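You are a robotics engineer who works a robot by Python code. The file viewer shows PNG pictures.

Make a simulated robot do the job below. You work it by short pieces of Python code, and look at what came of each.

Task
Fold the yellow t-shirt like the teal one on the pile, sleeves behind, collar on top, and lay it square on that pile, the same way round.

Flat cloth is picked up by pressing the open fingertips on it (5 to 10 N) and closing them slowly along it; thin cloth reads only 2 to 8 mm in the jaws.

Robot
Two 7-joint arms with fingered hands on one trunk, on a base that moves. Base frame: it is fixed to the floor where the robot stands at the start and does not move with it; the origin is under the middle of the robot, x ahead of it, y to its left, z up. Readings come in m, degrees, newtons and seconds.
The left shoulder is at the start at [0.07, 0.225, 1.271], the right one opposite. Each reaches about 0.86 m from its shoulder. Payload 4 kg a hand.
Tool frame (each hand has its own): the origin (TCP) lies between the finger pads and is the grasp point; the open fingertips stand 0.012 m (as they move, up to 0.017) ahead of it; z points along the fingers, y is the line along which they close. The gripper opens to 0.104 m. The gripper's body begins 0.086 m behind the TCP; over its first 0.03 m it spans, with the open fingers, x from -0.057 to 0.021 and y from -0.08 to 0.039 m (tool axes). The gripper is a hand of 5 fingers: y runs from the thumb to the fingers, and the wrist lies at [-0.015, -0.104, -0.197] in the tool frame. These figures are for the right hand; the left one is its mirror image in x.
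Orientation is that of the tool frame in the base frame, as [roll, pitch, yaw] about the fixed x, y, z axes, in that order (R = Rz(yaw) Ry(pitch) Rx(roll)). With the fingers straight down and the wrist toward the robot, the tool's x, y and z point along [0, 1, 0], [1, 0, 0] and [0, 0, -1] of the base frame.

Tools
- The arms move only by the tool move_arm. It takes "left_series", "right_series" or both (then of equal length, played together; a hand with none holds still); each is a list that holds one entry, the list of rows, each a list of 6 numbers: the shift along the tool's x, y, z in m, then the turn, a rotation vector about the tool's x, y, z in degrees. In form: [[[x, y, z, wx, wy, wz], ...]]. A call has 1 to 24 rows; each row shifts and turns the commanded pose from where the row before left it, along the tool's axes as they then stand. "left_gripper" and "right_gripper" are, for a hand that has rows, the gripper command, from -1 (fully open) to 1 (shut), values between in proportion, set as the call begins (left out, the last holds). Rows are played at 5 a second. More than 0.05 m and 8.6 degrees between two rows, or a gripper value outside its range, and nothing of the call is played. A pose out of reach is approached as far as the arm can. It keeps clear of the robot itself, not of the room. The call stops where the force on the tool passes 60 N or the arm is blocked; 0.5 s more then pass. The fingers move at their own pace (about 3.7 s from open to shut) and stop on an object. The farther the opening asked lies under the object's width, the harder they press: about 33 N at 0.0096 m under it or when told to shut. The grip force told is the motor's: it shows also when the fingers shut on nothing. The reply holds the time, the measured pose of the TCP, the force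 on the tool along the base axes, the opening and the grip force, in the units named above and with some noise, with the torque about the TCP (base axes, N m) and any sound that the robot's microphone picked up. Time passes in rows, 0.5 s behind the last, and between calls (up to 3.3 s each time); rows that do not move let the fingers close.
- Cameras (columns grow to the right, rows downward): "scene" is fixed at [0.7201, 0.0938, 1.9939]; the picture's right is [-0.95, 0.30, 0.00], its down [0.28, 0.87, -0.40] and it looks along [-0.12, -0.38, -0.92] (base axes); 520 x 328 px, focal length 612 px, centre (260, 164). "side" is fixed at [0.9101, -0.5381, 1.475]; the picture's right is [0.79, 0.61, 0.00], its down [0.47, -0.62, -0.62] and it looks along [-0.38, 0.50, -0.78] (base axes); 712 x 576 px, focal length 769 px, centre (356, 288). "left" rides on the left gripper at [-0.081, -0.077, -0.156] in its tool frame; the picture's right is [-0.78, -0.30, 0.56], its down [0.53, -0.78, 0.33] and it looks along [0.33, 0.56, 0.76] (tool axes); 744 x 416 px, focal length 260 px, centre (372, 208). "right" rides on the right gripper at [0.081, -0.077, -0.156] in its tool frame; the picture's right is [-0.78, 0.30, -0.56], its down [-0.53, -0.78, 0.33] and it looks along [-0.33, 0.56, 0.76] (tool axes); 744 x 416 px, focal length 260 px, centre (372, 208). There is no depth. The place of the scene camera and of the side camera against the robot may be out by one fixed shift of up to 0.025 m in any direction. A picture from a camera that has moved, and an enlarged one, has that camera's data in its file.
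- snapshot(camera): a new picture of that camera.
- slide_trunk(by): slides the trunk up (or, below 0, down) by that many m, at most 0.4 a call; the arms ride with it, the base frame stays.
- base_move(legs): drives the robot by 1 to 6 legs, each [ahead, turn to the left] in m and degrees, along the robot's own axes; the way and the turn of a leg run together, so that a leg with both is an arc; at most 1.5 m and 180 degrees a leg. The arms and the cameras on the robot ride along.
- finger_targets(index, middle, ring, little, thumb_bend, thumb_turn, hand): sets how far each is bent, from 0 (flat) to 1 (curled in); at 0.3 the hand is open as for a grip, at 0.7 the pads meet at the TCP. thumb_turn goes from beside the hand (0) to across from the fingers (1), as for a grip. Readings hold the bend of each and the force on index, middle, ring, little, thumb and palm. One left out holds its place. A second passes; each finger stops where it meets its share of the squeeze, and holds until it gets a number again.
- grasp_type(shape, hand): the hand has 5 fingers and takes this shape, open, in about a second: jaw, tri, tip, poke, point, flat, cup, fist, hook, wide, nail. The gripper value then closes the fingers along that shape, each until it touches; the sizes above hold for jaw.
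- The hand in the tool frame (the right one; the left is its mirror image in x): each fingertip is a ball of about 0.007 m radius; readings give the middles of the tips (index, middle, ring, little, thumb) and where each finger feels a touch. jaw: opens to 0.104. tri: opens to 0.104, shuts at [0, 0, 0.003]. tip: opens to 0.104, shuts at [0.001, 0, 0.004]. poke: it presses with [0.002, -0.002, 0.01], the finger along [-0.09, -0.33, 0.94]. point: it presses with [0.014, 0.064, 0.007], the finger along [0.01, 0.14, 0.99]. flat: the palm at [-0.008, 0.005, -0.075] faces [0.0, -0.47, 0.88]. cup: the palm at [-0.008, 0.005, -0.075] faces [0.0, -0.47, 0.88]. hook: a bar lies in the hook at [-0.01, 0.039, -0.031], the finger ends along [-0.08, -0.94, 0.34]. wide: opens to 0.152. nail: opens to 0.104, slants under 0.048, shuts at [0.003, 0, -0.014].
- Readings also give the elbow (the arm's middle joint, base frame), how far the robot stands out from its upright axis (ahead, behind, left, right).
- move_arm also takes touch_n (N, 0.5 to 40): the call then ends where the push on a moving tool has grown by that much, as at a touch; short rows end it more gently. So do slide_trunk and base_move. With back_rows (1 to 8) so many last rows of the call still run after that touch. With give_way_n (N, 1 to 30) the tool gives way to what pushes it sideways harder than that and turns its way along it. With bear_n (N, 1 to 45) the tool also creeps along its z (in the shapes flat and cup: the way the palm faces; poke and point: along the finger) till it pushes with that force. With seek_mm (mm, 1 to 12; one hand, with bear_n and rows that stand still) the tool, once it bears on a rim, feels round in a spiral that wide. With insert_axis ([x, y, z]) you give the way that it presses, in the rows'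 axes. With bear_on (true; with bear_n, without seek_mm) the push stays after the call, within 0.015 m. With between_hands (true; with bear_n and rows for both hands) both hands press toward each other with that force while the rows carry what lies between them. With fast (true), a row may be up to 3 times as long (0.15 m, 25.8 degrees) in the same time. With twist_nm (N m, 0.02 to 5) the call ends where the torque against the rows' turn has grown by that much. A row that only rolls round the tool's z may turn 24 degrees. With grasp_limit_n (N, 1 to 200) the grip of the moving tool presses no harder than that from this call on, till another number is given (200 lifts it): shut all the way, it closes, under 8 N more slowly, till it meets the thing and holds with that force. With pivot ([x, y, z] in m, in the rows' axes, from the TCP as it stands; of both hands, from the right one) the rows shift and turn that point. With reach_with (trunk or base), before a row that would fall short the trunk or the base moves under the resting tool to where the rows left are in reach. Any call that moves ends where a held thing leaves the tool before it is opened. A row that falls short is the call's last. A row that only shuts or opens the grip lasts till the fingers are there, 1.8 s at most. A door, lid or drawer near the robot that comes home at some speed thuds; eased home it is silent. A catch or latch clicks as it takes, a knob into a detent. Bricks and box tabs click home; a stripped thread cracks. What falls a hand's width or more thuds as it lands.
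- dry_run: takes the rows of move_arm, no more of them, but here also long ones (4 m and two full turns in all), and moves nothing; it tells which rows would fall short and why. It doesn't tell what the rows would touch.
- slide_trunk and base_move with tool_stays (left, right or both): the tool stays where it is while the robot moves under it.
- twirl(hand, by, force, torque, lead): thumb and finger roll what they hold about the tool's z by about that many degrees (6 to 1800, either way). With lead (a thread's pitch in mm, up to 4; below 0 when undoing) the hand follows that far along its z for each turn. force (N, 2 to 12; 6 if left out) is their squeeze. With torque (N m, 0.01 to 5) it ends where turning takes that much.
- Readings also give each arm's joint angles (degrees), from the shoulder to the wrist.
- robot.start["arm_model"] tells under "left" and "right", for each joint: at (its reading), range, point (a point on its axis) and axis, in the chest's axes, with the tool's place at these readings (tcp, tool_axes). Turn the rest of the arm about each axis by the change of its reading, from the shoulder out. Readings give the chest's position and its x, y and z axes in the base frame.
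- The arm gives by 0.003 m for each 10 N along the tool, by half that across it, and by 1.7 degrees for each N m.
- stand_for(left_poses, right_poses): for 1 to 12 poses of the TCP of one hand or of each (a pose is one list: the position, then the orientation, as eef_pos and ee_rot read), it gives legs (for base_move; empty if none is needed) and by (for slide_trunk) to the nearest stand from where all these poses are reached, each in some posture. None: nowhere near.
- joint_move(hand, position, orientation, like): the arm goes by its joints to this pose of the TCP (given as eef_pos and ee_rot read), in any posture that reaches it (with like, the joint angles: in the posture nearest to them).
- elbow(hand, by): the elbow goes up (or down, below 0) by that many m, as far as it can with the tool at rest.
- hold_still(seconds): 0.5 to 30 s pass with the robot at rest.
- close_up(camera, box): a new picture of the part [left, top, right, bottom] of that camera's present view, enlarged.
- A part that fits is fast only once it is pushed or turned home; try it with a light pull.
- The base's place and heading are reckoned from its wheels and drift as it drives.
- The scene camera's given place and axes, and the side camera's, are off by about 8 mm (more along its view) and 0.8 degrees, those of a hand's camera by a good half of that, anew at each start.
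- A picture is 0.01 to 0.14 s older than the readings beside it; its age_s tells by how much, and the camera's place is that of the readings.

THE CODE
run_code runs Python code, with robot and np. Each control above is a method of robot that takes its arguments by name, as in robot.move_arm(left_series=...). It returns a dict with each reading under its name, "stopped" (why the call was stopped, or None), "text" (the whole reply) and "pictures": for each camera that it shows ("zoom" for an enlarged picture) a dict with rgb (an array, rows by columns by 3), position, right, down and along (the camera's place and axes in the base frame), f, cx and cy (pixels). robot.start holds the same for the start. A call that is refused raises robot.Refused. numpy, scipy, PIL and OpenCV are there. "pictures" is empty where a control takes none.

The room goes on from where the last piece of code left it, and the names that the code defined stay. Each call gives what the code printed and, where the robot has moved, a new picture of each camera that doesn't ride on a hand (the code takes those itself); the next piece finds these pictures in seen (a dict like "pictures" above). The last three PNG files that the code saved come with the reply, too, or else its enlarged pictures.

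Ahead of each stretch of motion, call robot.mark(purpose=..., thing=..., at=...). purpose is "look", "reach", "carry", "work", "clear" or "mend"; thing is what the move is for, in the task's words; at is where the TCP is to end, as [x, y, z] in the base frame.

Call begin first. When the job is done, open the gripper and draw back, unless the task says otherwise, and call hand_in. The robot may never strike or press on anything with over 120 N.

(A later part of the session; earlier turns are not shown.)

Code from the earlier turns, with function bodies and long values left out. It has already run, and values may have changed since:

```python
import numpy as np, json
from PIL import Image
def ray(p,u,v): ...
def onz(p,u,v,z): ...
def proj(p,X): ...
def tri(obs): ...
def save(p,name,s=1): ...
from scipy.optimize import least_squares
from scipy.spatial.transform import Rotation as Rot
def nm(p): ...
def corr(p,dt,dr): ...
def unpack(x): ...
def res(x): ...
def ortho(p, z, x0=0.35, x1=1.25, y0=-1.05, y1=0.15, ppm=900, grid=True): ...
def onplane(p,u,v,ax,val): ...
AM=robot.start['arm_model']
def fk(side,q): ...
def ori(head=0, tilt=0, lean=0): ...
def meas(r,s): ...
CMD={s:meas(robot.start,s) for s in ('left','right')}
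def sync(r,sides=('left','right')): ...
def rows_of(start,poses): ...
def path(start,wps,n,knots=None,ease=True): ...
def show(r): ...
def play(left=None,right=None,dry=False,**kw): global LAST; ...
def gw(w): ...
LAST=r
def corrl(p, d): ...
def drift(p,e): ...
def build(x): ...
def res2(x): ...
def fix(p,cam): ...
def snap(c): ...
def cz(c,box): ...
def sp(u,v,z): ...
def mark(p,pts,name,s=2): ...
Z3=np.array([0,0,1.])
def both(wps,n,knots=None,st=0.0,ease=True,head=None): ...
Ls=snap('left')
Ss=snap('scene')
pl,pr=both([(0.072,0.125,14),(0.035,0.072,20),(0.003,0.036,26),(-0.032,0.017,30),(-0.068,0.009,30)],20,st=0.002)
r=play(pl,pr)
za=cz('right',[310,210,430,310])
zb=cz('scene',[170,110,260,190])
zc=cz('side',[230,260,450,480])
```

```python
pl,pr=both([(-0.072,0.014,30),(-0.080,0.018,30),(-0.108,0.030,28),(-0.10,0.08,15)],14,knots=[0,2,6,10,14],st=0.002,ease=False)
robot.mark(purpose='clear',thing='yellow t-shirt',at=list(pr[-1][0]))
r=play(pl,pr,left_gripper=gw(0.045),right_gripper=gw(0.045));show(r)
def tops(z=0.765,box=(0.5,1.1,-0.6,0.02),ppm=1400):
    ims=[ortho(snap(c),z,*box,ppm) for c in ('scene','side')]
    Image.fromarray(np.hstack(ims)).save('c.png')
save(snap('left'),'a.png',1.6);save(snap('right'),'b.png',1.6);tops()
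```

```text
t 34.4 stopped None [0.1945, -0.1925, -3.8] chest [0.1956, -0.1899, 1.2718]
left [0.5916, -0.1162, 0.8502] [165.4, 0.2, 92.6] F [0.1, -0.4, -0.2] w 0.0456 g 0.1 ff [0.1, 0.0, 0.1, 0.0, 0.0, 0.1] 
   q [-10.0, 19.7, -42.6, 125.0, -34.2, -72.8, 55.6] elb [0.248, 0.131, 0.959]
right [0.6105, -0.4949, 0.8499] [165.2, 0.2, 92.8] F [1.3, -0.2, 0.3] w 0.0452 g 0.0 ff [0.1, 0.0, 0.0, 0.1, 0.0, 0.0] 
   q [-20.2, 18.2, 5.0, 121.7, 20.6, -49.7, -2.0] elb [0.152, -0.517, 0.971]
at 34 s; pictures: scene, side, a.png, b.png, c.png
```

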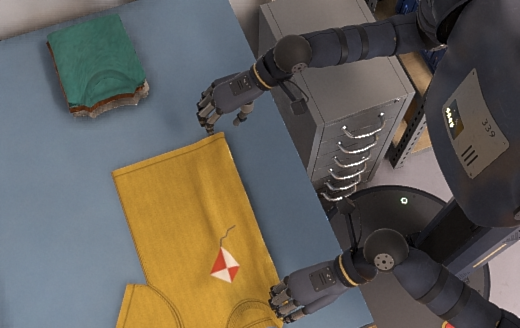

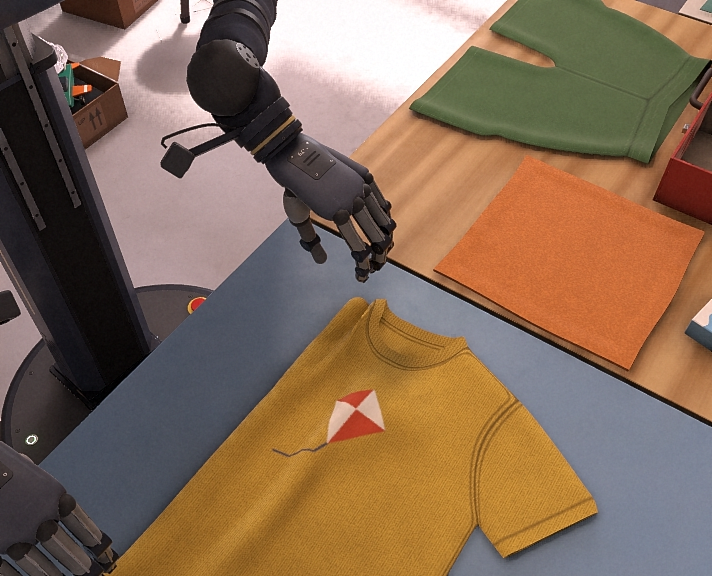

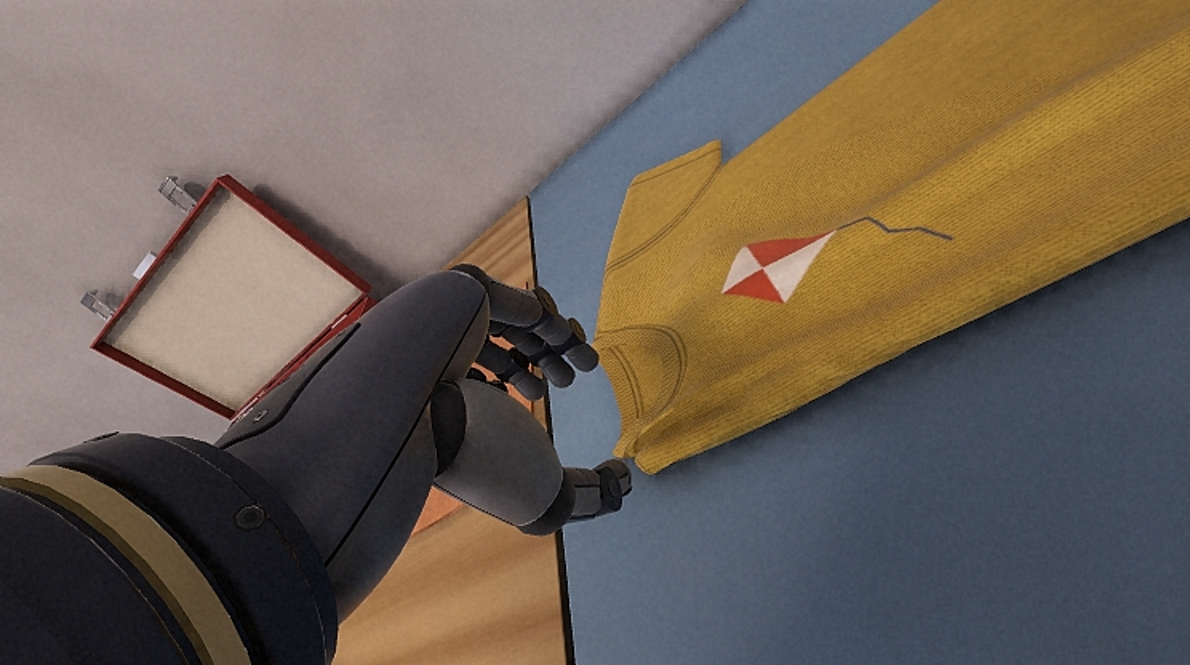

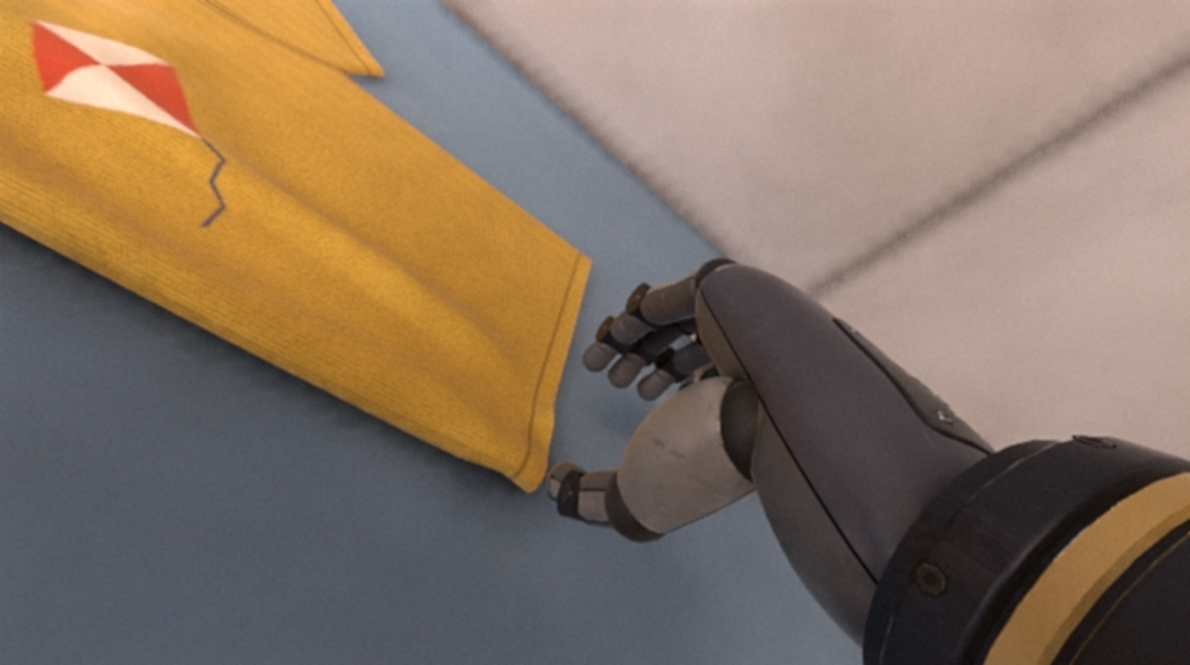

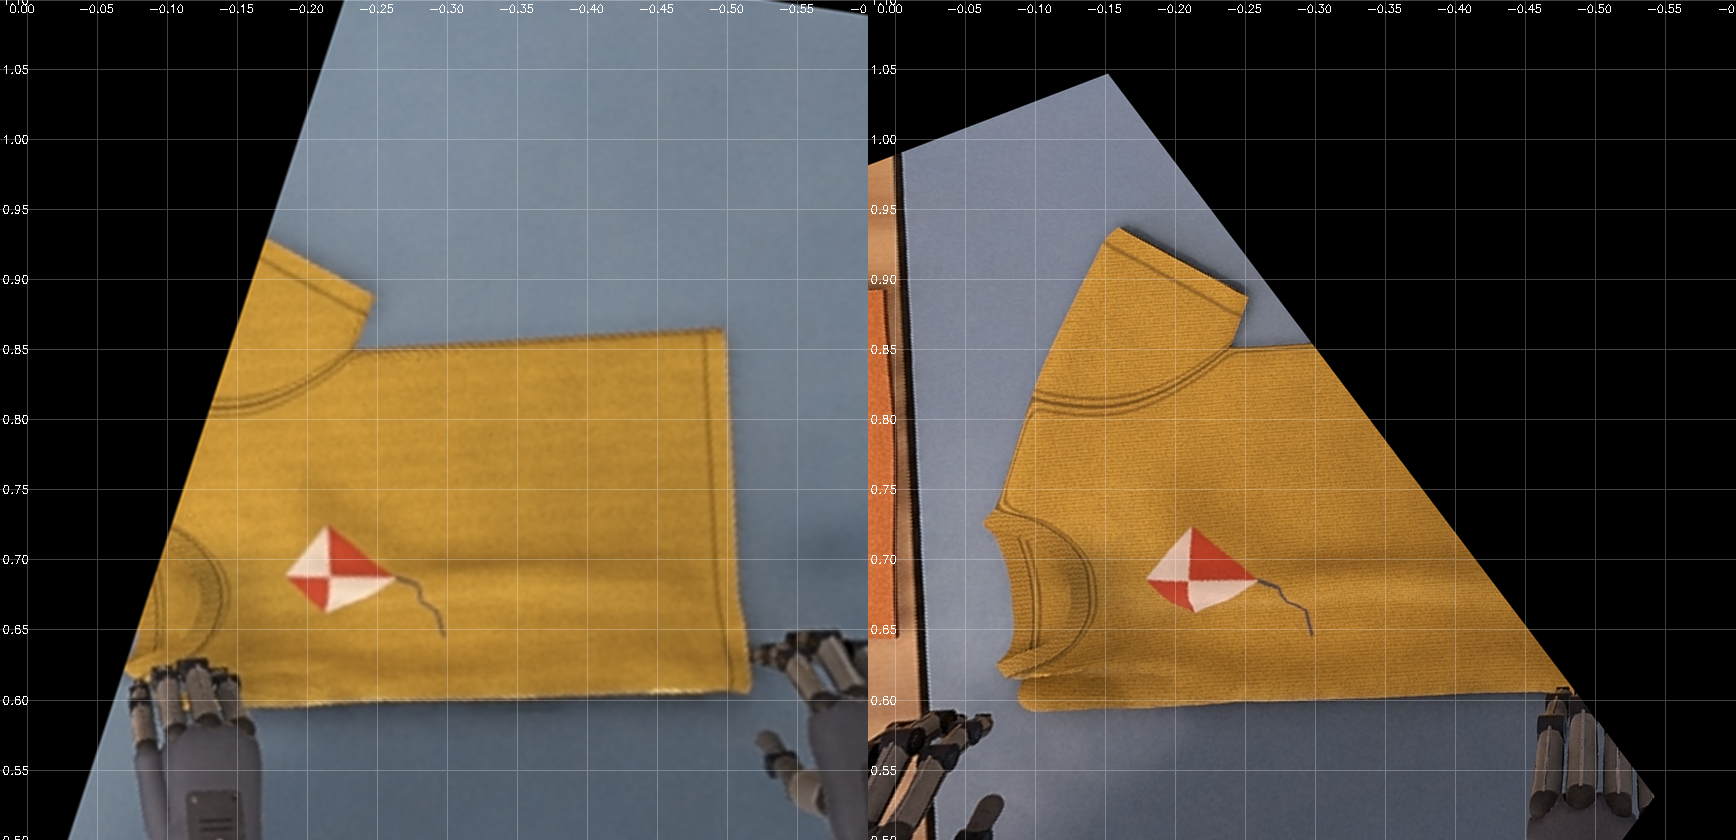

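```python
def ik(side,p,M,base,zc,q0=None,elb=None,w=0.002):
    Rb=Rot.from_euler('z',base[2],degrees=True).as_matrix();o=np.array([base[0],base[1],zc])
    pc=Rb.T@(p-o);Mc=Rb.T@M
    rg=np.array(AM[side]['range']);q0=np.array(LAST[side+'_joint angles'] if q0 is None else q0,float)
    mid=rg.mean(1);hw=(rg[:,1]-rg[:,0])/2
    def f(q):
        a,N,pts=fk(side,q)
        return np.r_[(a-pc),0.2*Rot.from_matrix(N@Mc.T).as_rotvec(),w*((q-mid)/hw)**3,0.00001*(q-q0)]
    s=least_squares(f,np.clip(q0,rg[:,0]+2.1,rg[:,1]-2.1),bounds=(rg[:,0]+2,rg[:,1]-2))
    a,N,pts=fk(side,s.x)
    return s.x,np.linalg.norm(s.fun[:6]),Rb@pts[3]+o
base=[0.195,-0.19,-4.1]
for zc in (1.272,1.2,1.16):
    print(zc)
    for side,y,xn in (('left',-0.11,0.593),('right',-0.475,0.607)):
        q=None
        for a,b,t in [(0.174,0,0),(0,0.15,-5),(0.075,0.075,-25),(0.15,0.008,-38),(0.19,0.03,-38)]:
            q,e,el=ik(side,np.array([xn+a,y,0.773+b]),ori(2.5,t),base,zc,q)
            print('  ',side,a,b,t,q.round(0),round(e,4),el.round(2))
```

```text
1.272
   left 0.174 0 0 [ 23.  17. -43.  84.  -0. -65.  51.] 0.0 [0.43 0.1  0.98]
   left 0 0.15 -5 [ 49.  40. -80. 132.  23. -99.  89.] 0.0 [0.5  0.21 1.1 ]
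   left 0.075 0.075 -25 [ 57.  35. -84. 100.  50. -79.  74.] 0.0 [0.53 0.18 1.12]
   left 0.15 0.008 -38 [ 57.  18. -80.  57.  65. -73.  46.] 0.0 [0.56 0.1  1.1 ]
   left 0.19 0.03 -38 [ 62.  13. -79.  44.  68. -74.  38.] 0.0 [0.57 0.06 1.12]
   right 0.174 0 0 [ 20.  19. -18.  76.  19. -54.   6.] 0.0 [ 0.37 -0.53  0.98]
   right 0 0.15 -5 [ 14.  58. -32. 128.  35. -74.  44.] 0.0 [ 0.29 -0.7   1.1 ]
   right 0.075 0.075 -25 [ 44.  45. -60.  92.  53. -76.  34.] 0.0 [ 0.41 -0.65  1.1 ]
   right 0.15 0.008 -38 [ 57.  21. -68.  40.  63. -73.  11.] 0.0 [ 0.51 -0.54  1.1 ]
   right 0.19 0.03 -38 [ 65.   7. -63.  10.  62. -70.  -4.] 0.001 [ 0.55 -0.46  1.14]
1.2
   left 0.174 0 0 [ 26.  19. -42.  95.   4. -77.  49.] 0.0 [0.44 0.11 0.92]
   left 0 0.15 -5 [ 76.  40. -93. 138.  43. -97. 103.] 0.0 [0.55 0.21 1.14]
   left 0.075 0.075 -25 [ 73.  37. -93. 106.  62. -79.  79.] 0.0 [0.56 0.19 1.12]
   left 0.15 0.008 -38 [ 67.  24. -88.  68.  74. -77.  52.] 0.0 [0.57 0.12 1.08]
   left 0.19 0.03 -38 [ 70.  19. -86.  57.  77. -78.  45.] 0.0 [0.59 0.1  1.09]
   right 0.174 0 0 [ 22.  22. -18.  87.  21. -65.  10.] 0.0 [ 0.37 -0.55  0.92]
   right 0 0.15 -5 [ 31.  66. -39. 133.  47. -78.  49.] 0.0 [ 0.31 -0.72  1.08]
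   right 0.075 0.075 -25 [ 58.  51. -69.  99.  62. -79.  39.] 0.0 [ 0.42 -0.68  1.09]
   right 0.15 0.008 -38 [ 65.  29. -78.  54.  73. -78.  19.] 0.0 [ 0.51 -0.58  1.08]
   right 0.19 0.03 -38 [ 70.  21. -78.  38.  75. -79.  11.] 0.0 [ 0.54 -0.54  1.09]
1.16
   left 0.174 0 0 [ 30.  21. -43.  99.   8. -83.  50.] 0.0 [0.46 0.12 0.9 ]
   left 0 0.15 -5 [ 88.  40. -96. 139.  53. -96. 106.] 0.0 [0.56 0.21 1.15]
   left 0.075 0.075 -25 [ 81.  38. -95. 109.  68. -80.  80.] 0.0 [0.56 0.2  1.12]
   left 0.15 0.008 -38 [ 73.  26. -91.  73.  79. -78.  55.] 0.0 [0.58 0.13 1.07]
   left 0.19 0.03 -38 [ 76.  21. -89.  61.  81. -80.  47.] 0.0 [0.59 0.11 1.08]
   right 0.174 0 0 [ 25.  25. -20.  92.  24. -71.  13.] 0.0 [ 0.38 -0.56  0.9 ]
   right 0 0.15 -5 [ 42.  69. -44. 135.  54. -81.  51.] 0.0 [ 0.33 -0.73  1.07]
   right 0.075 0.075 -25 [ 66.  53. -74. 101.  68. -80.  40.] 0.0 [ 0.43 -0.68  1.08]
   right 0.15 0.008 -38 [ 70.  32. -83.  60.  77. -80.  22.] 0.0 [ 0.51 -0.59  1.06]
   right 0.19 0.03 -38 [ 74.  24. -83.  44.  80. -81.  14.] 0.0 [ 0.54 -0.56  1.08]
at 34 s; pictures: none, as the robot has not moved
```

```python
HD=2.4
gl,gr=np.array([0.764,-0.113,0.848]),np.array([0.780,-0.475,0.848])
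robot.mark(purpose='reach',thing='yellow t-shirt, far fold line',at=[0.780,-0.475,0.775])
pl=path(CMD['left'],[(gl,ori(HD,1.0))],8);pr=path(CMD['right'],[(gr,ori(HD,1.0))],8)
r=play(pl,pr,left_gripper=gw(0.054),right_gripper=gw(0.054))
r=robot.slide_trunk(by=-0.06);LAST=r;sync(r);show(r);print(r['left_fingertips'],r['right_fingertips'])
pts=[np.r_[gl[:2],.763],np.r_[gr[:2],.763]]
mark(snap('left'),pts,'a.png',1.6);mark(snap('right'),pts,'b.png',1.6);tops()
```

```text
t 37.9 stopped None [0.1945, -0.1925, -3.8] chest [0.1949, -0.1898, 1.212]
left [0.7645, -0.1135, 0.7846] [179.1, 0.0, 92.3] F [0.6, 0.2, 1.1] w 0.052 g 0.0 ff [0.1, 0.0, 0.0, 0.0, 0.0, 0.1] 
   q [20.4, 12.2, -32.4, 95.3, -2.7, -76.6, 40.1] elb [0.414, 0.079, 0.914]
right [0.7809, -0.4758, 0.7848] [179.1, 0.1, 92.7] F [0.5, 1.0, 2.0] w 0.054 g 0.1 ff [0.0, 0.0, 0.0, 0.0, 0.1, 0.0] 
   q [19.7, 13.0, -6.5, 87.4, 15.4, -67.7, -0.9] elb [0.371, -0.5, 0.916]
[[-0.0068, 0.0337, 0.0035], [0.0109, 0.0335, 0.0042], [0.0281, 0.034, 0.001], [0.0438, 0.036, -0.012], [0.0005, -0.0344, 0.0034]] [[0.0064, 0.0335, 0.004], [-0.0116, 0.034, 0.0039], [-0.0281, 0.0344, 0.0003], [-0.0424, 0.0365, -0.0122], [0.0002, -0.0348, 0.0024]]
at 38 s; pictures: scene, side, a.png, b.png, c.png
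```

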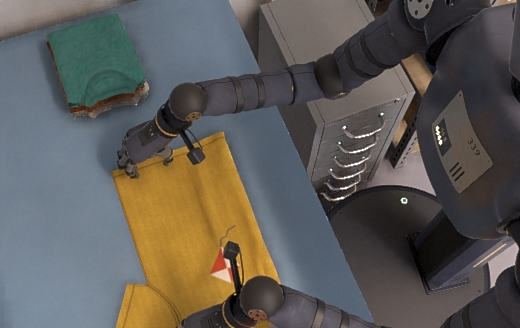

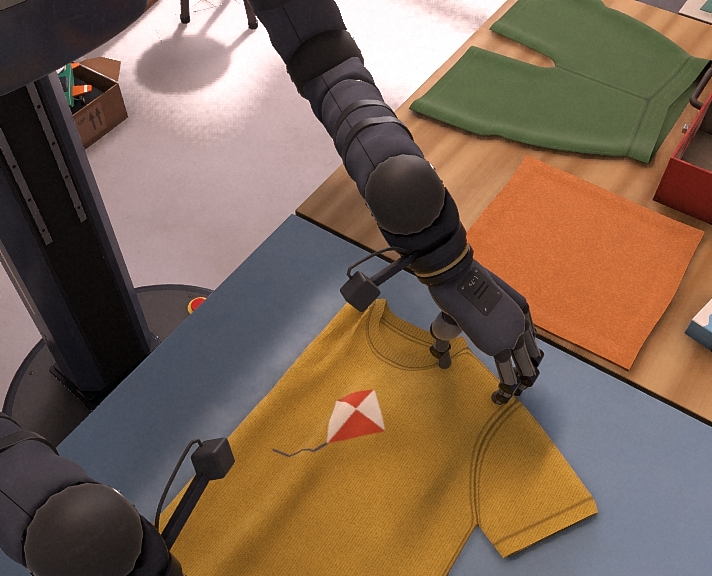

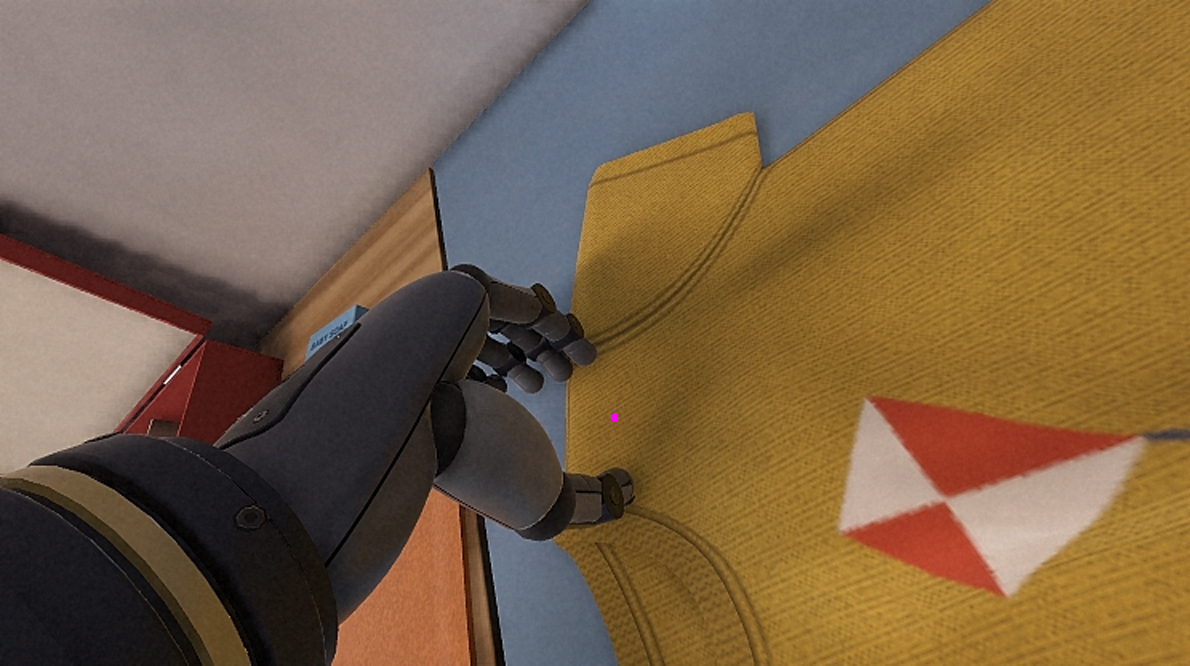

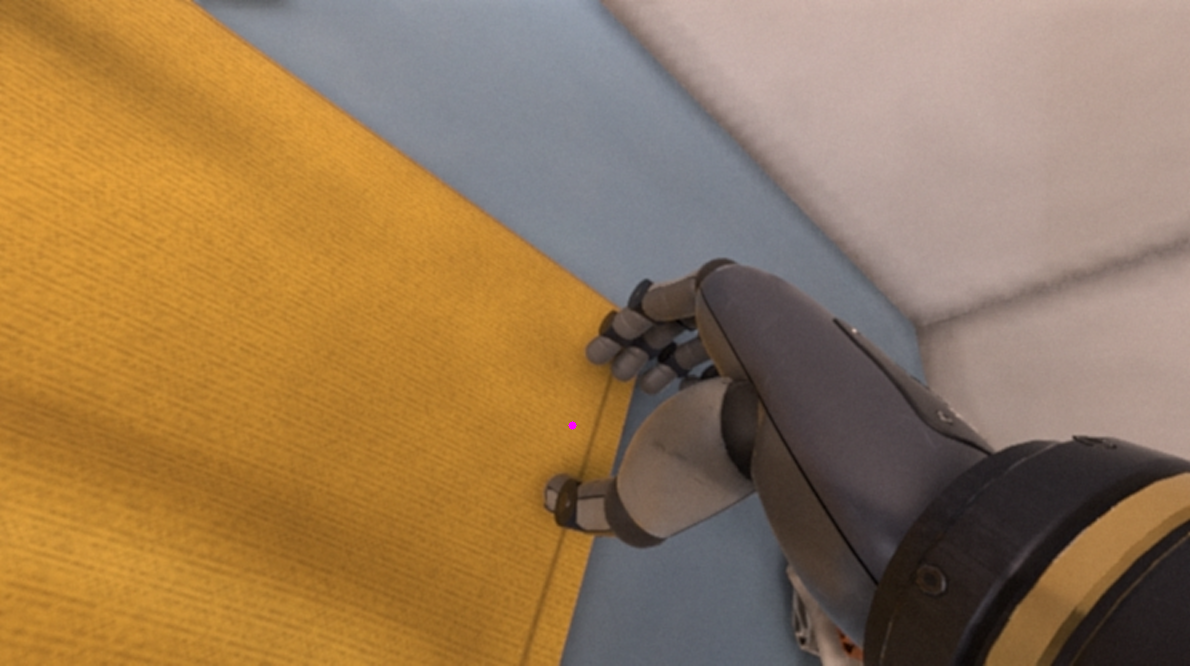

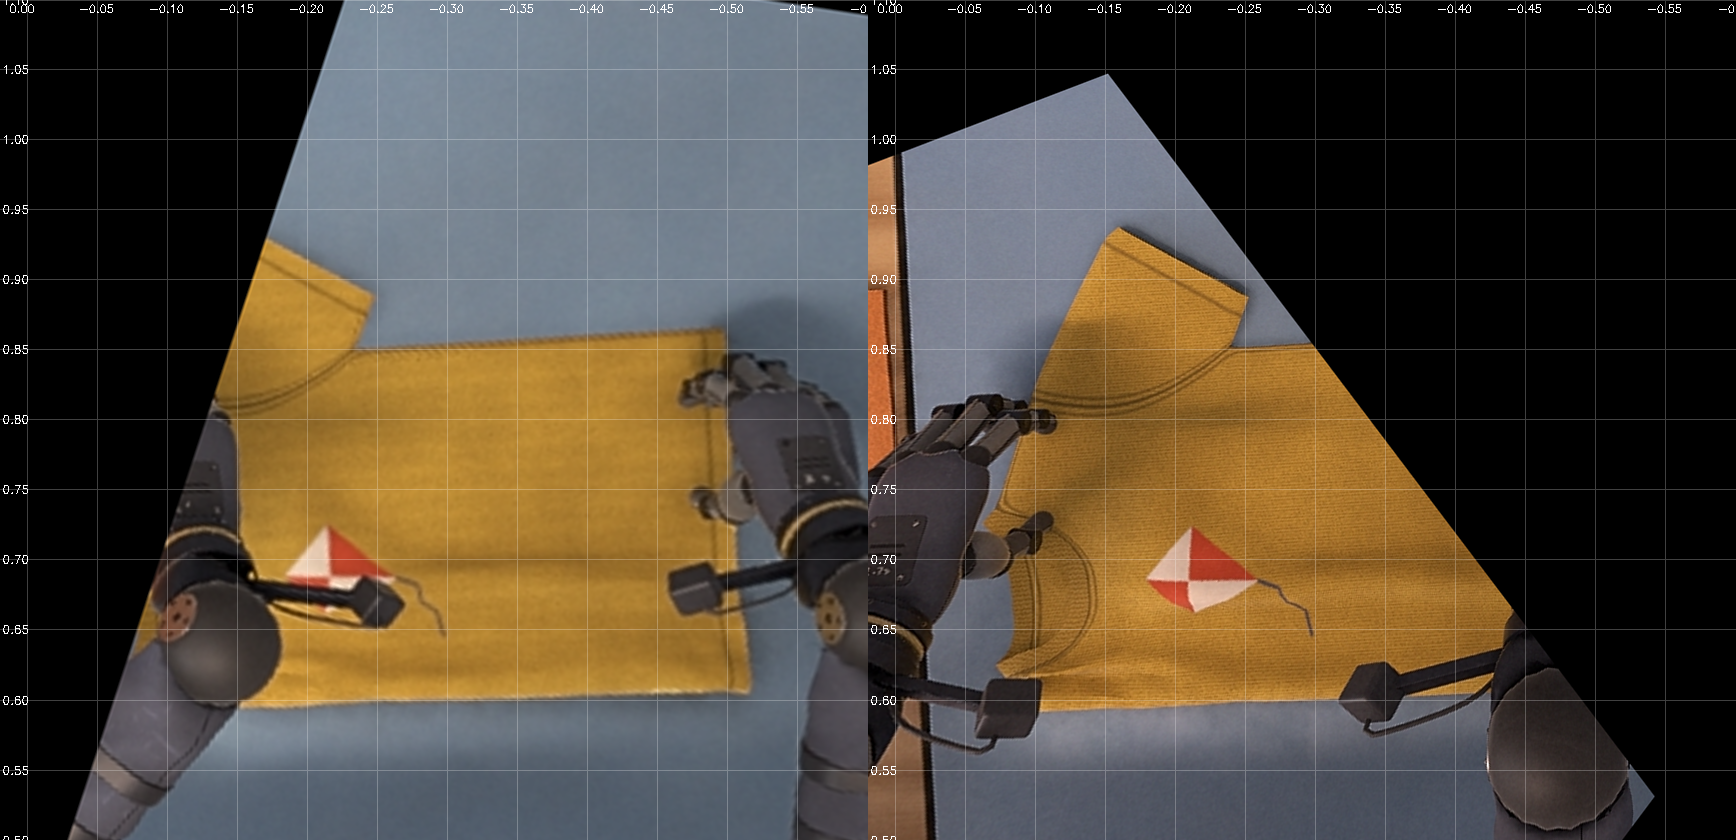

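```python
gl[2]=gr[2]=0.772
pl=path(CMD['left'],[(gl,ori(HD,1.0))],3);pr=path(CMD['right'],[(gr,ori(HD,1.0))],3)
r=play(pl+[pl[-1]]*3,pr+[pr[-1]]*3,bear_n=8);show(r)
if min(r['left_ft_force'][2],r['right_ft_force'][2])>5.5 and max(r['left_eef_pos'][2],r['right_eef_pos'][2])<0.7765:
    U3=np.array([np.cos(np.radians(HD)),np.sin(np.radians(HD)),0]);V3=np.cross(Z3,U3)
    pl=path(CMD['left'],[(CMD['left'][0]-0.026*U3,CMD['left'][1])],10,ease=False);pr=path(CMD['right'],[(CMD['right'][0]-0.026*U3,CMD['right'][1])],10,ease=False)
    robot.mark(purpose='work',thing='yellow t-shirt, pinch on the far fold line',at=list(pr[-1][0]))
    r=play([CMD['left']]+pl+[pl[-1]]*2,[CMD['right']]+pr+[pr[-1]]*2,bear_n=8,left_gripper=1,right_gripper=1);show(r)
    print(r['left_fingertips'],r['right_fingertips'])
save(snap('left'),'a.png',1.6);save(snap('right'),'b.png',1.6);tops()
```

```text
t 39.5 stopped None [0.1945, -0.1925, -3.8] chest [0.1936, -0.1898, 1.2121]
left [0.7643, -0.1131, 0.7731] [179.2, 0.1, 92.3] F [0.0, -0.3, 9.7] w 0.054 g 0.0 ff [0.0, 0.0, 0.0, 0.0, 0.1, 0.0] 
   q [19.9, 12.1, -32.4, 93.6, -2.9, -74.5, 40.3] elb [0.412, 0.079, 0.912]
right [0.779, -0.475, 0.7729] [179.1, 0.1, 92.2] F [-0.1, 0.0, 7.2] w 0.054 g 0.1 ff [0.0, 0.0, 0.0, 0.0, 0.0, 0.1] 
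   q [19.1, 12.5, -6.7, 86.0, 14.7, -65.9, -0.6] elb [0.367, -0.497, 0.914]
t 44.6 stopped None [0.1945, -0.1925, -3.8] chest [0.194, -0.1897, 1.212]
left [0.7389, -0.1139, 0.7735] [178.8, 0.1, 92.3] F [2.8, -1.3, 8.8] w 0.0 g 32.6 ff [0.0, 0.0, 0.0, 0.1, 0.1, 0.1] 
   q [16.1, 12.9, -32.9, 99.0, -5.0, -76.1, 41.5] elb [0.391, 0.085, 0.905]
right [0.7545, -0.475, 0.7736] [179.0, -0.1, 92.1] F [0.7, 0.0, 7.5] w 0.0 g 33.1 ff [0.0, 0.0, 0.0, 0.0, 0.0, 0.1] 
   q [14.7, 13.5, -5.9, 92.0, 15.0, -67.2, 0.2] elb [0.344, -0.501, 0.906]
[[-0.0064, 0.0022, 0.004], [0.011, 0.0009, 0.0041], [0.0282, -0.0004, 0.0007], [0.0429, 0.0005, -0.0127], [0.0, -0.013, 0.0041]] [[0.0074, 0.0031, 0.0039], [-0.0109, 0.0031, 0.0047], [-0.0282, 0.0002, 0.0004], [-0.0437, 0.0022, -0.0117], [0.0009, -0.0113, 0.0041]]
at 45 s; pictures: scene, side, a.png, b.png, c.png
```

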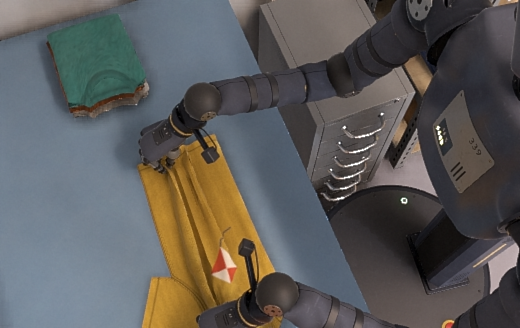

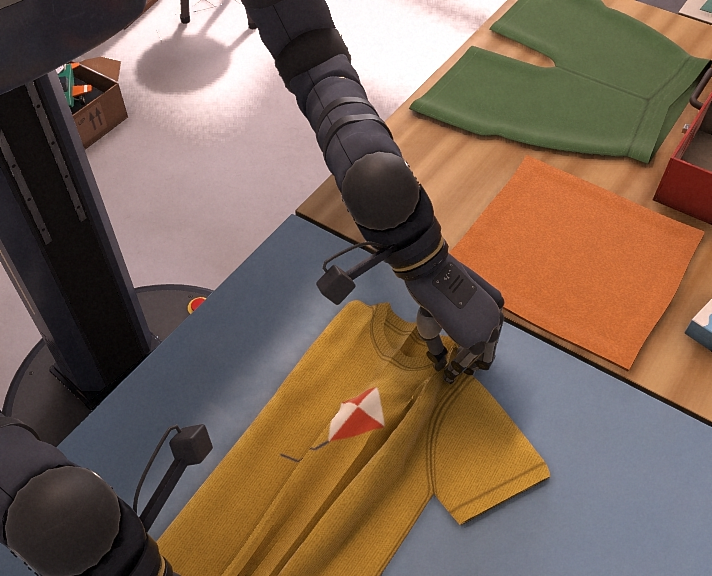

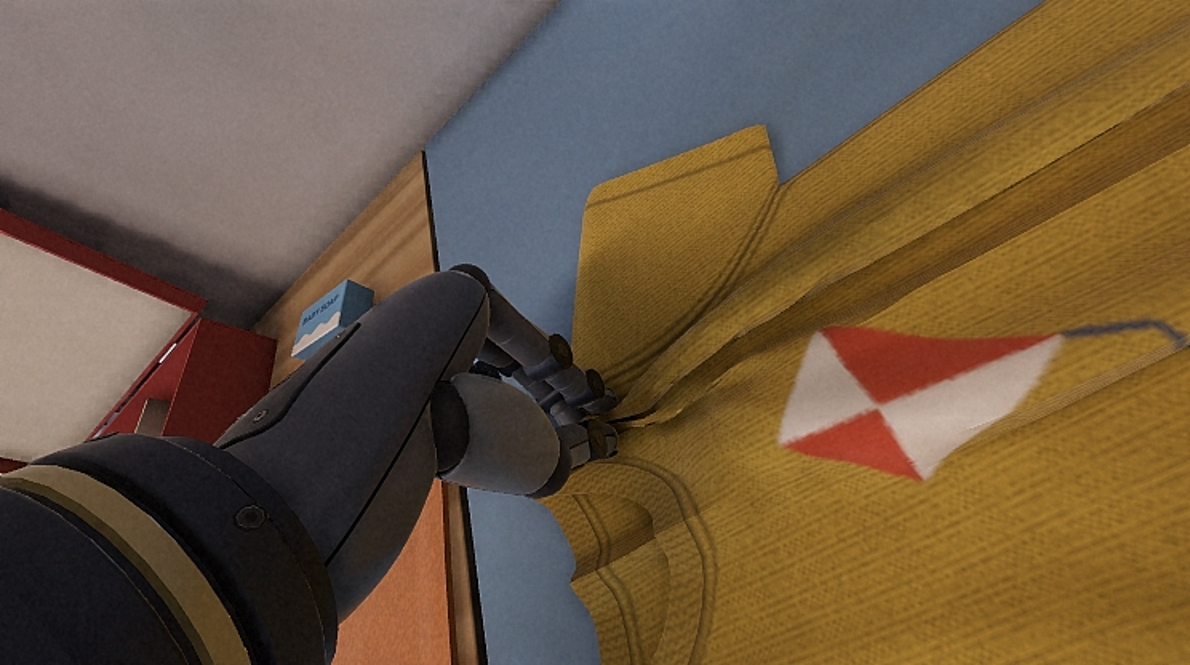

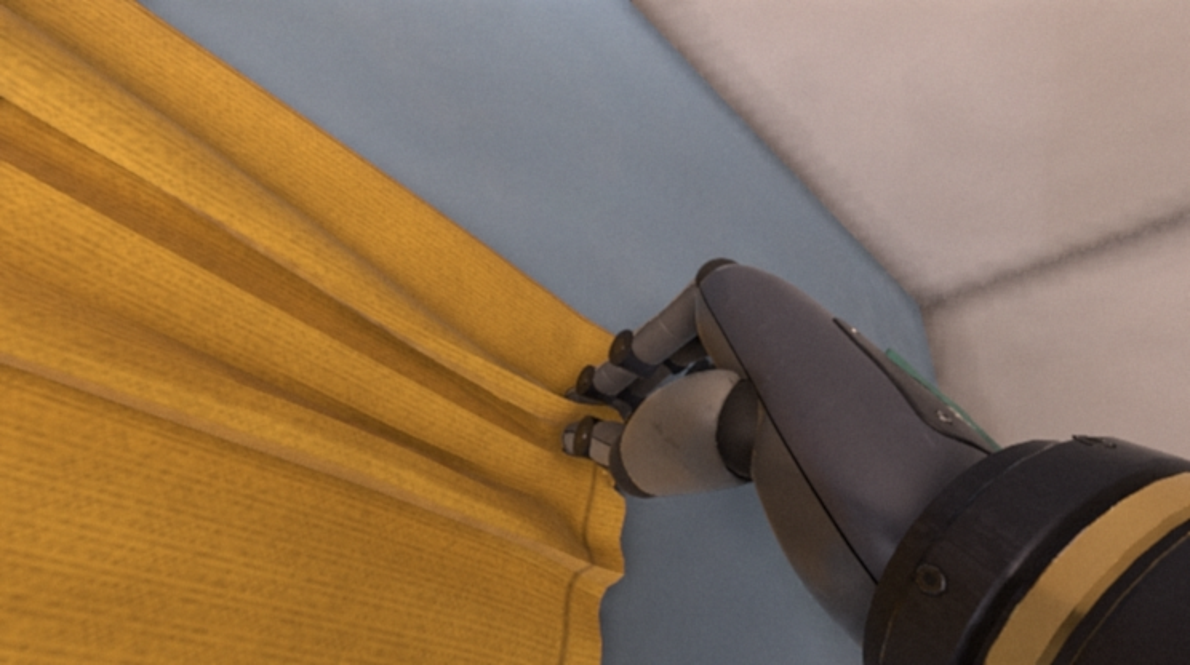

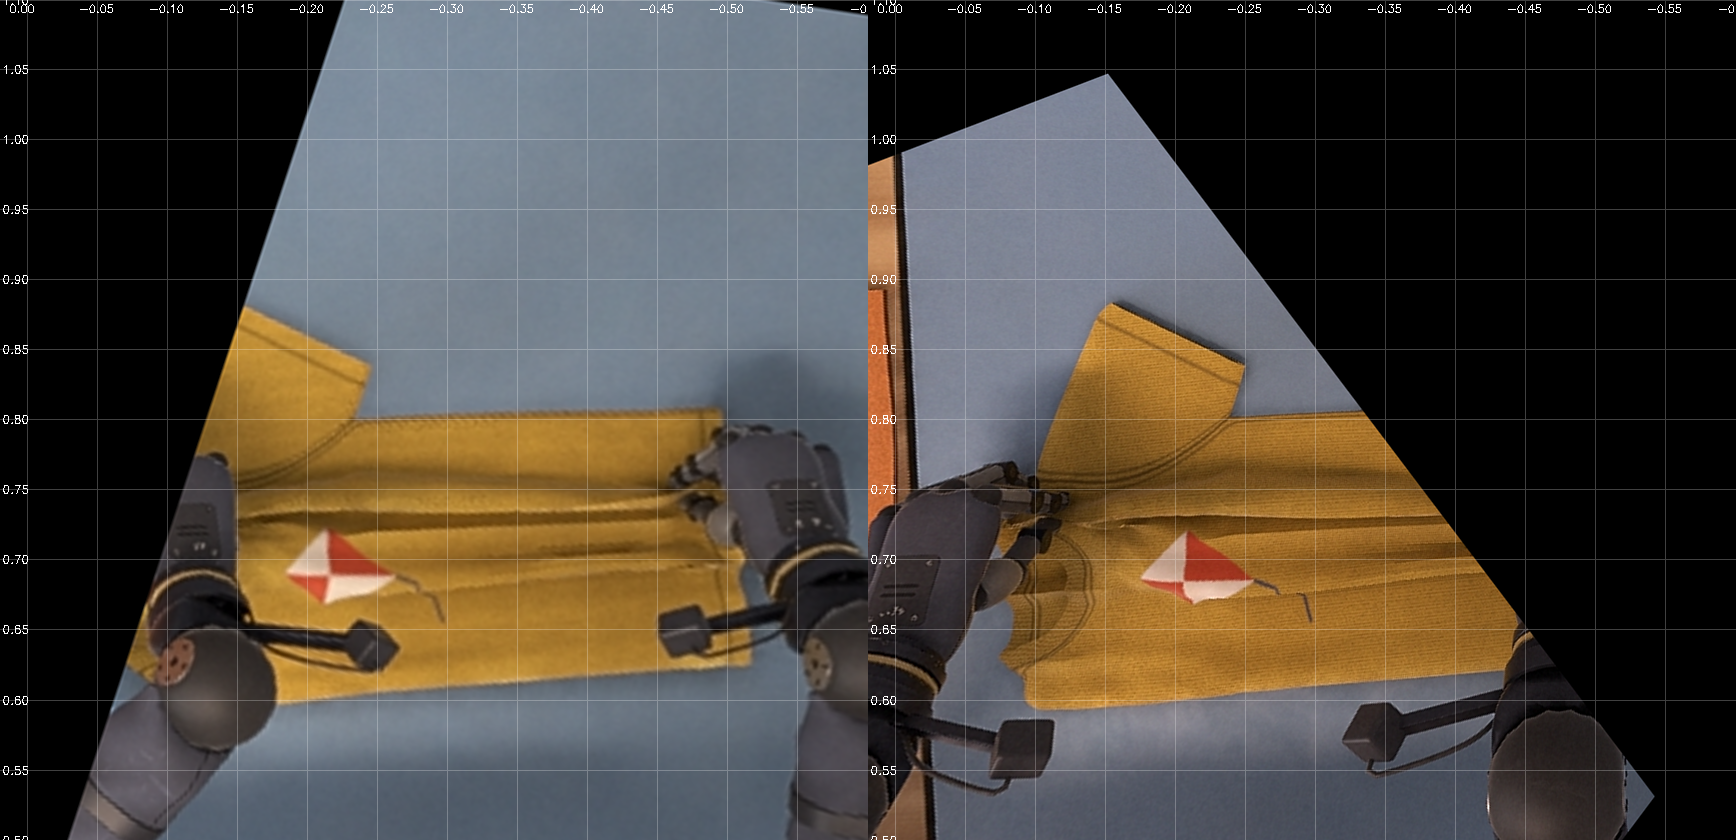

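```python
HD=4.0
U3=np.array([np.cos(np.radians(HD)),np.sin(np.radians(HD)),0]);V3=np.cross(Z3,U3)
GL=np.array([0.597,-0.1235,0.7735]);GR=np.array([0.622,-0.4855,0.7735])
pl,pr=both([(0.132,0.035,0),(0.105,0.085,-2),(0.06,0.13,-5),(0.008,0.152,-8)],16,st=0.001)
play(pl,pr,dry=True)
robot.mark(purpose='work',thing='yellow t-shirt, fold the far side and sleeve behind',at=list(pr[-1][0]))
r=play(pl,pr);show(r)
save(snap('left'),'a.png',1.6);save(snap('right'),'b.png',1.6);tops()
```

```text
left_series max step 0.017 0.8
right_series max step 0.017 0.8
every row is in reach
left 
t 48.2 stopped None [0.1945, -0.1925, -3.8] chest [0.1953, -0.1894, 1.2115]
left [0.6044, -0.1215, 0.9208] [-171.6, -0.1, 94.2] F [-0.3, -1.4, 0.8] w 0.0 g 32.9 ff [0.0, 0.0, 0.1, 0.1, 0.0, 0.1] 
   q [39.1, 28.9, -55.5, 132.2, 25.2, -115.2, 73.9] elb [0.487, 0.16, 0.988]
right [0.6291, -0.4867, 0.9214] [-171.8, 0.2, 94.1] F [-0.1, 1.5, 0.0] w 0.0 g 33.0 ff [0.0, 0.1, 0.0, 0.0, 0.0, 0.0] 
   q [13.9, 21.2, 1.1, 125.6, 26.0, -108.1, 5.9] elb [0.333, -0.546, 0.918]
at 49 s; pictures: scene, side, a.png, b.png, c.png
```

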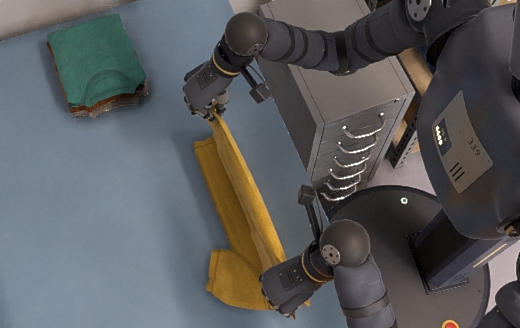

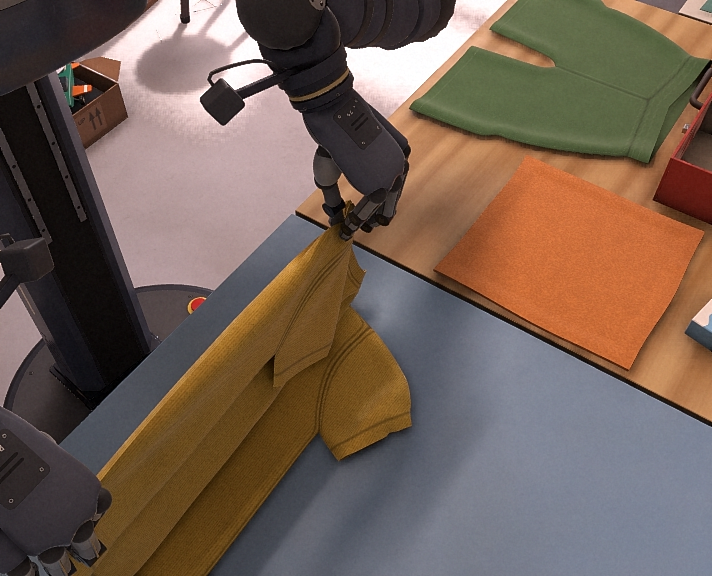

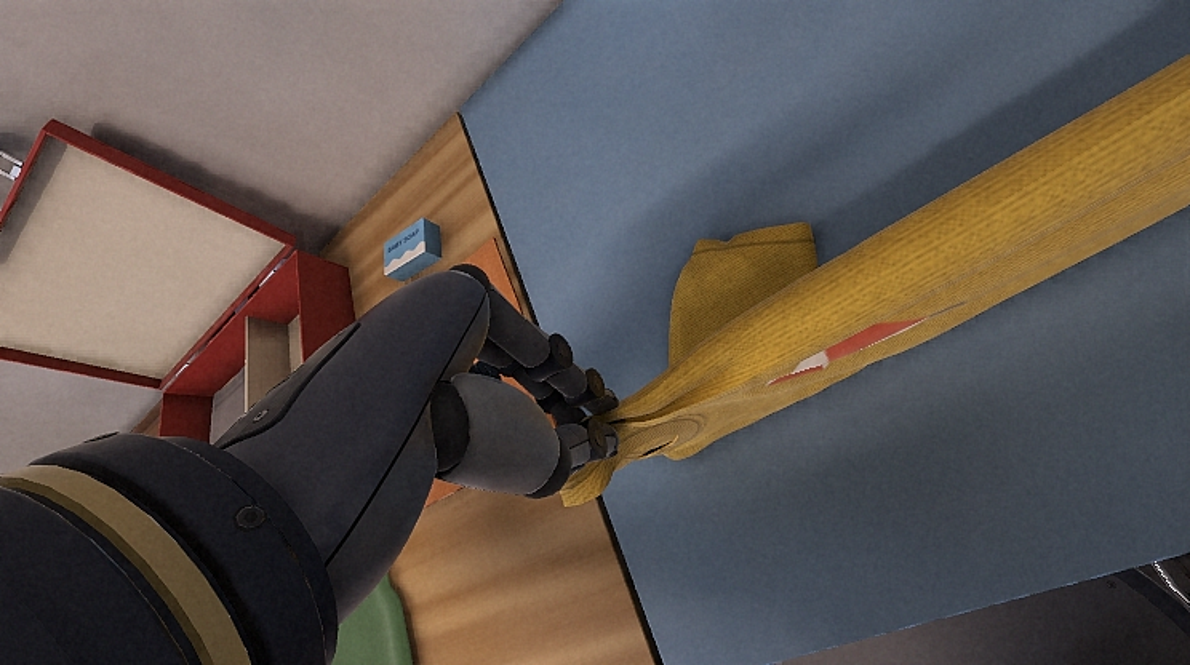

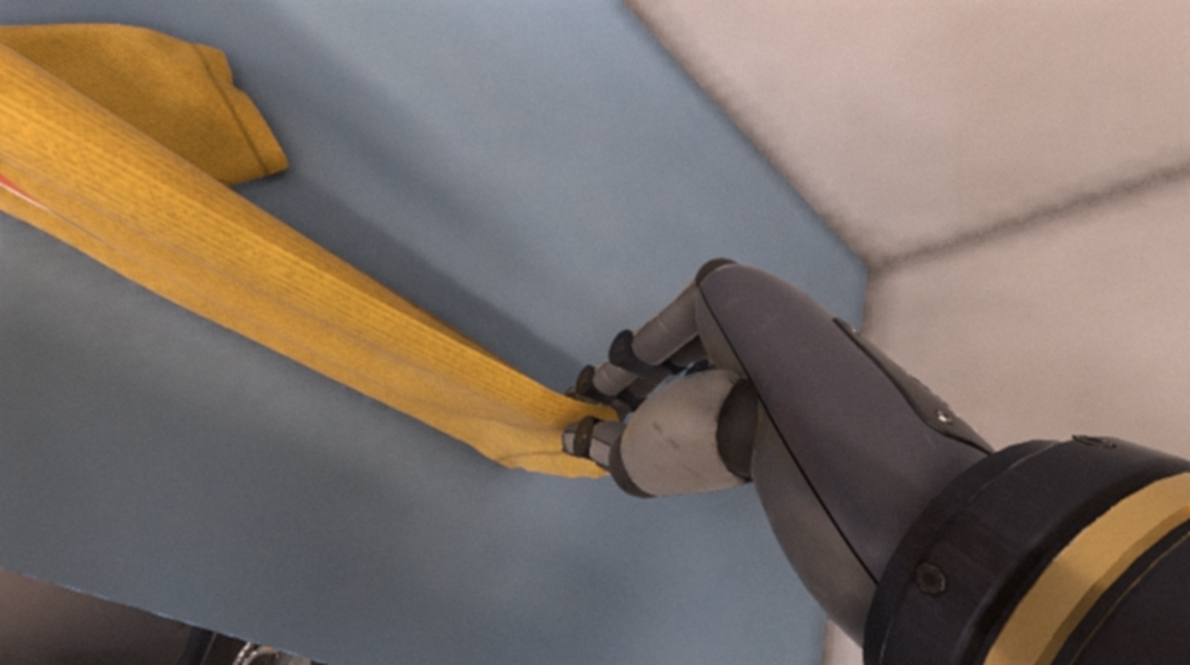

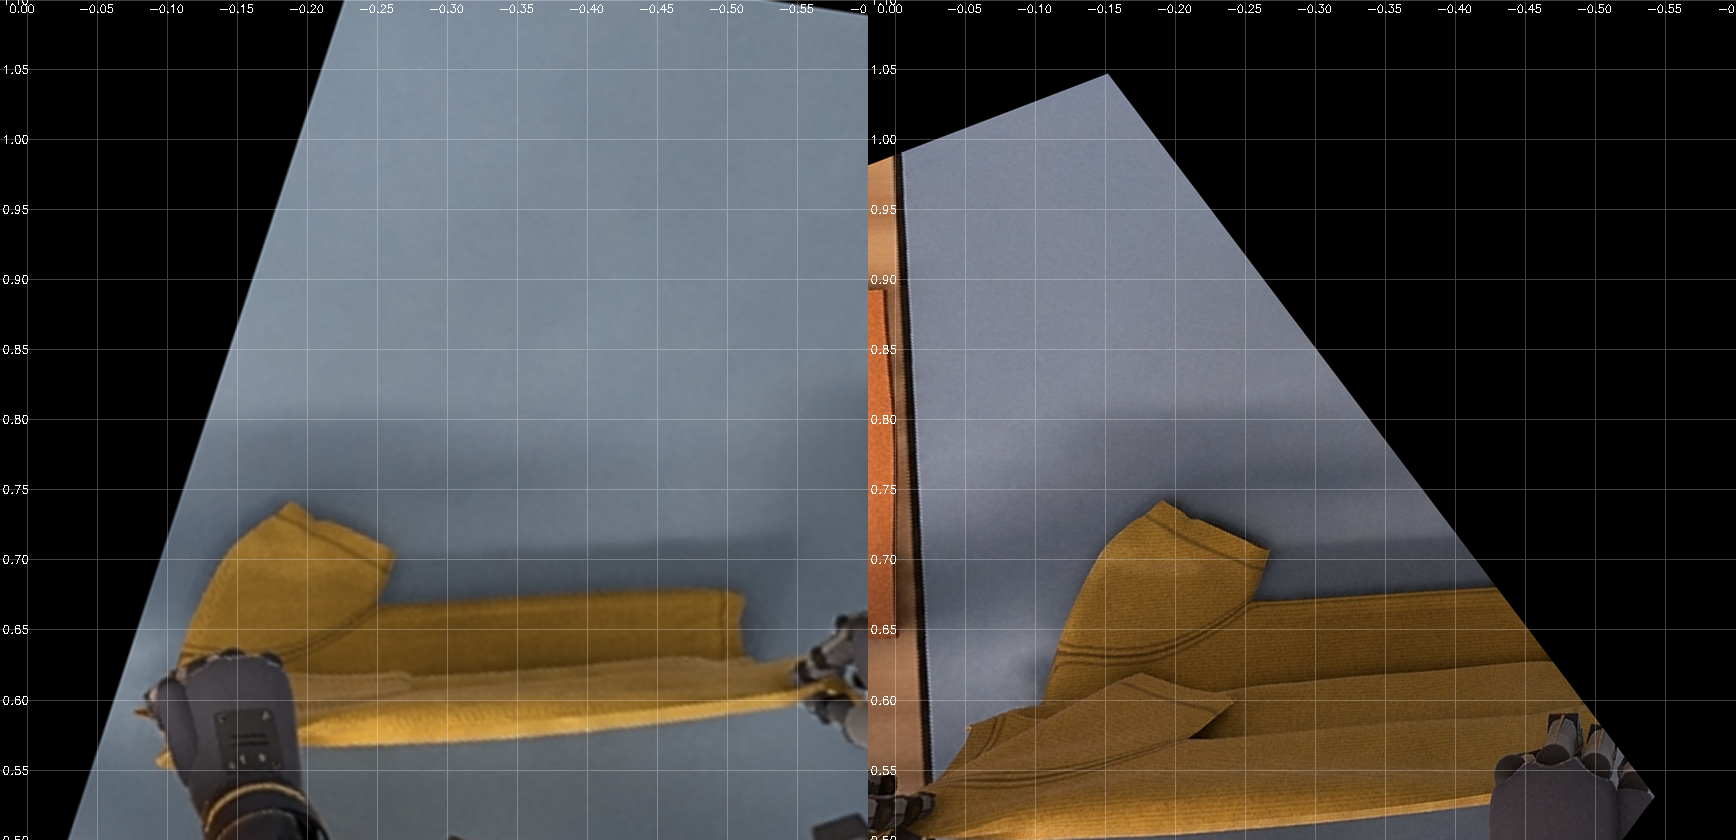

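```python
HD=2.6
U3=np.array([np.cos(np.radians(HD)),np.sin(np.radians(HD)),0]);V3=np.cross(Z3,U3)
GL=np.array([0.583,-0.1225,0.7735]);GR=np.array([0.600,-0.4865,0.7735])
pl,pr=both([(0.048,0.122,-11),(0.077,0.08,-19),(0.104,0.045,-28),(0.130,0.022,-34),(0.151,0.011,-35)],20,st=0.001)
d=play(pl,pr,dry=True)
if 'every row is in reach' in d['text']:
    robot.mark(purpose='work',thing='yellow t-shirt, fold the far side and sleeve behind',at=list(pr[-1][0]))
    r=play(pl,pr);show(r)
    save(snap('left'),'a.png',1.6);save(snap('right'),'b.png',1.6);tops()
```

```text
left_series max step 0.011 2.3
right_series max step 0.011 2.2
every row is in reach
left 
t 53.4 stopped None [0.1945, -0.1925, -3.8] chest [0.1954, -0.1899, 1.2118]
left [0.7331, -0.1144, 0.779] [-144.9, -0.2, 92.5] F [-2.3, 0.3, 0.4] w 0.0 g 32.8 ff [0.0, 0.0, 0.0, 0.0, 0.1, 0.0] 
   q [46.7, 19.2, -54.4, 72.8, 44.9, -90.9, 46.2] elb [0.526, 0.105, 1.003]
right [0.7499, -0.4807, 0.7797] [-144.7, -0.2, 92.9] F [-0.6, 1.2, 2.9] w 0.0 g 33.1 ff [0.0, 0.0, 0.1, 0.0, 0.0, 0.1] 
   q [40.7, 12.0, -14.6, 59.4, 18.9, -95.9, -0.8] elb [0.469, -0.499, 0.979]
at 53 s; pictures: scene, side, a.png, b.png, c.png
```

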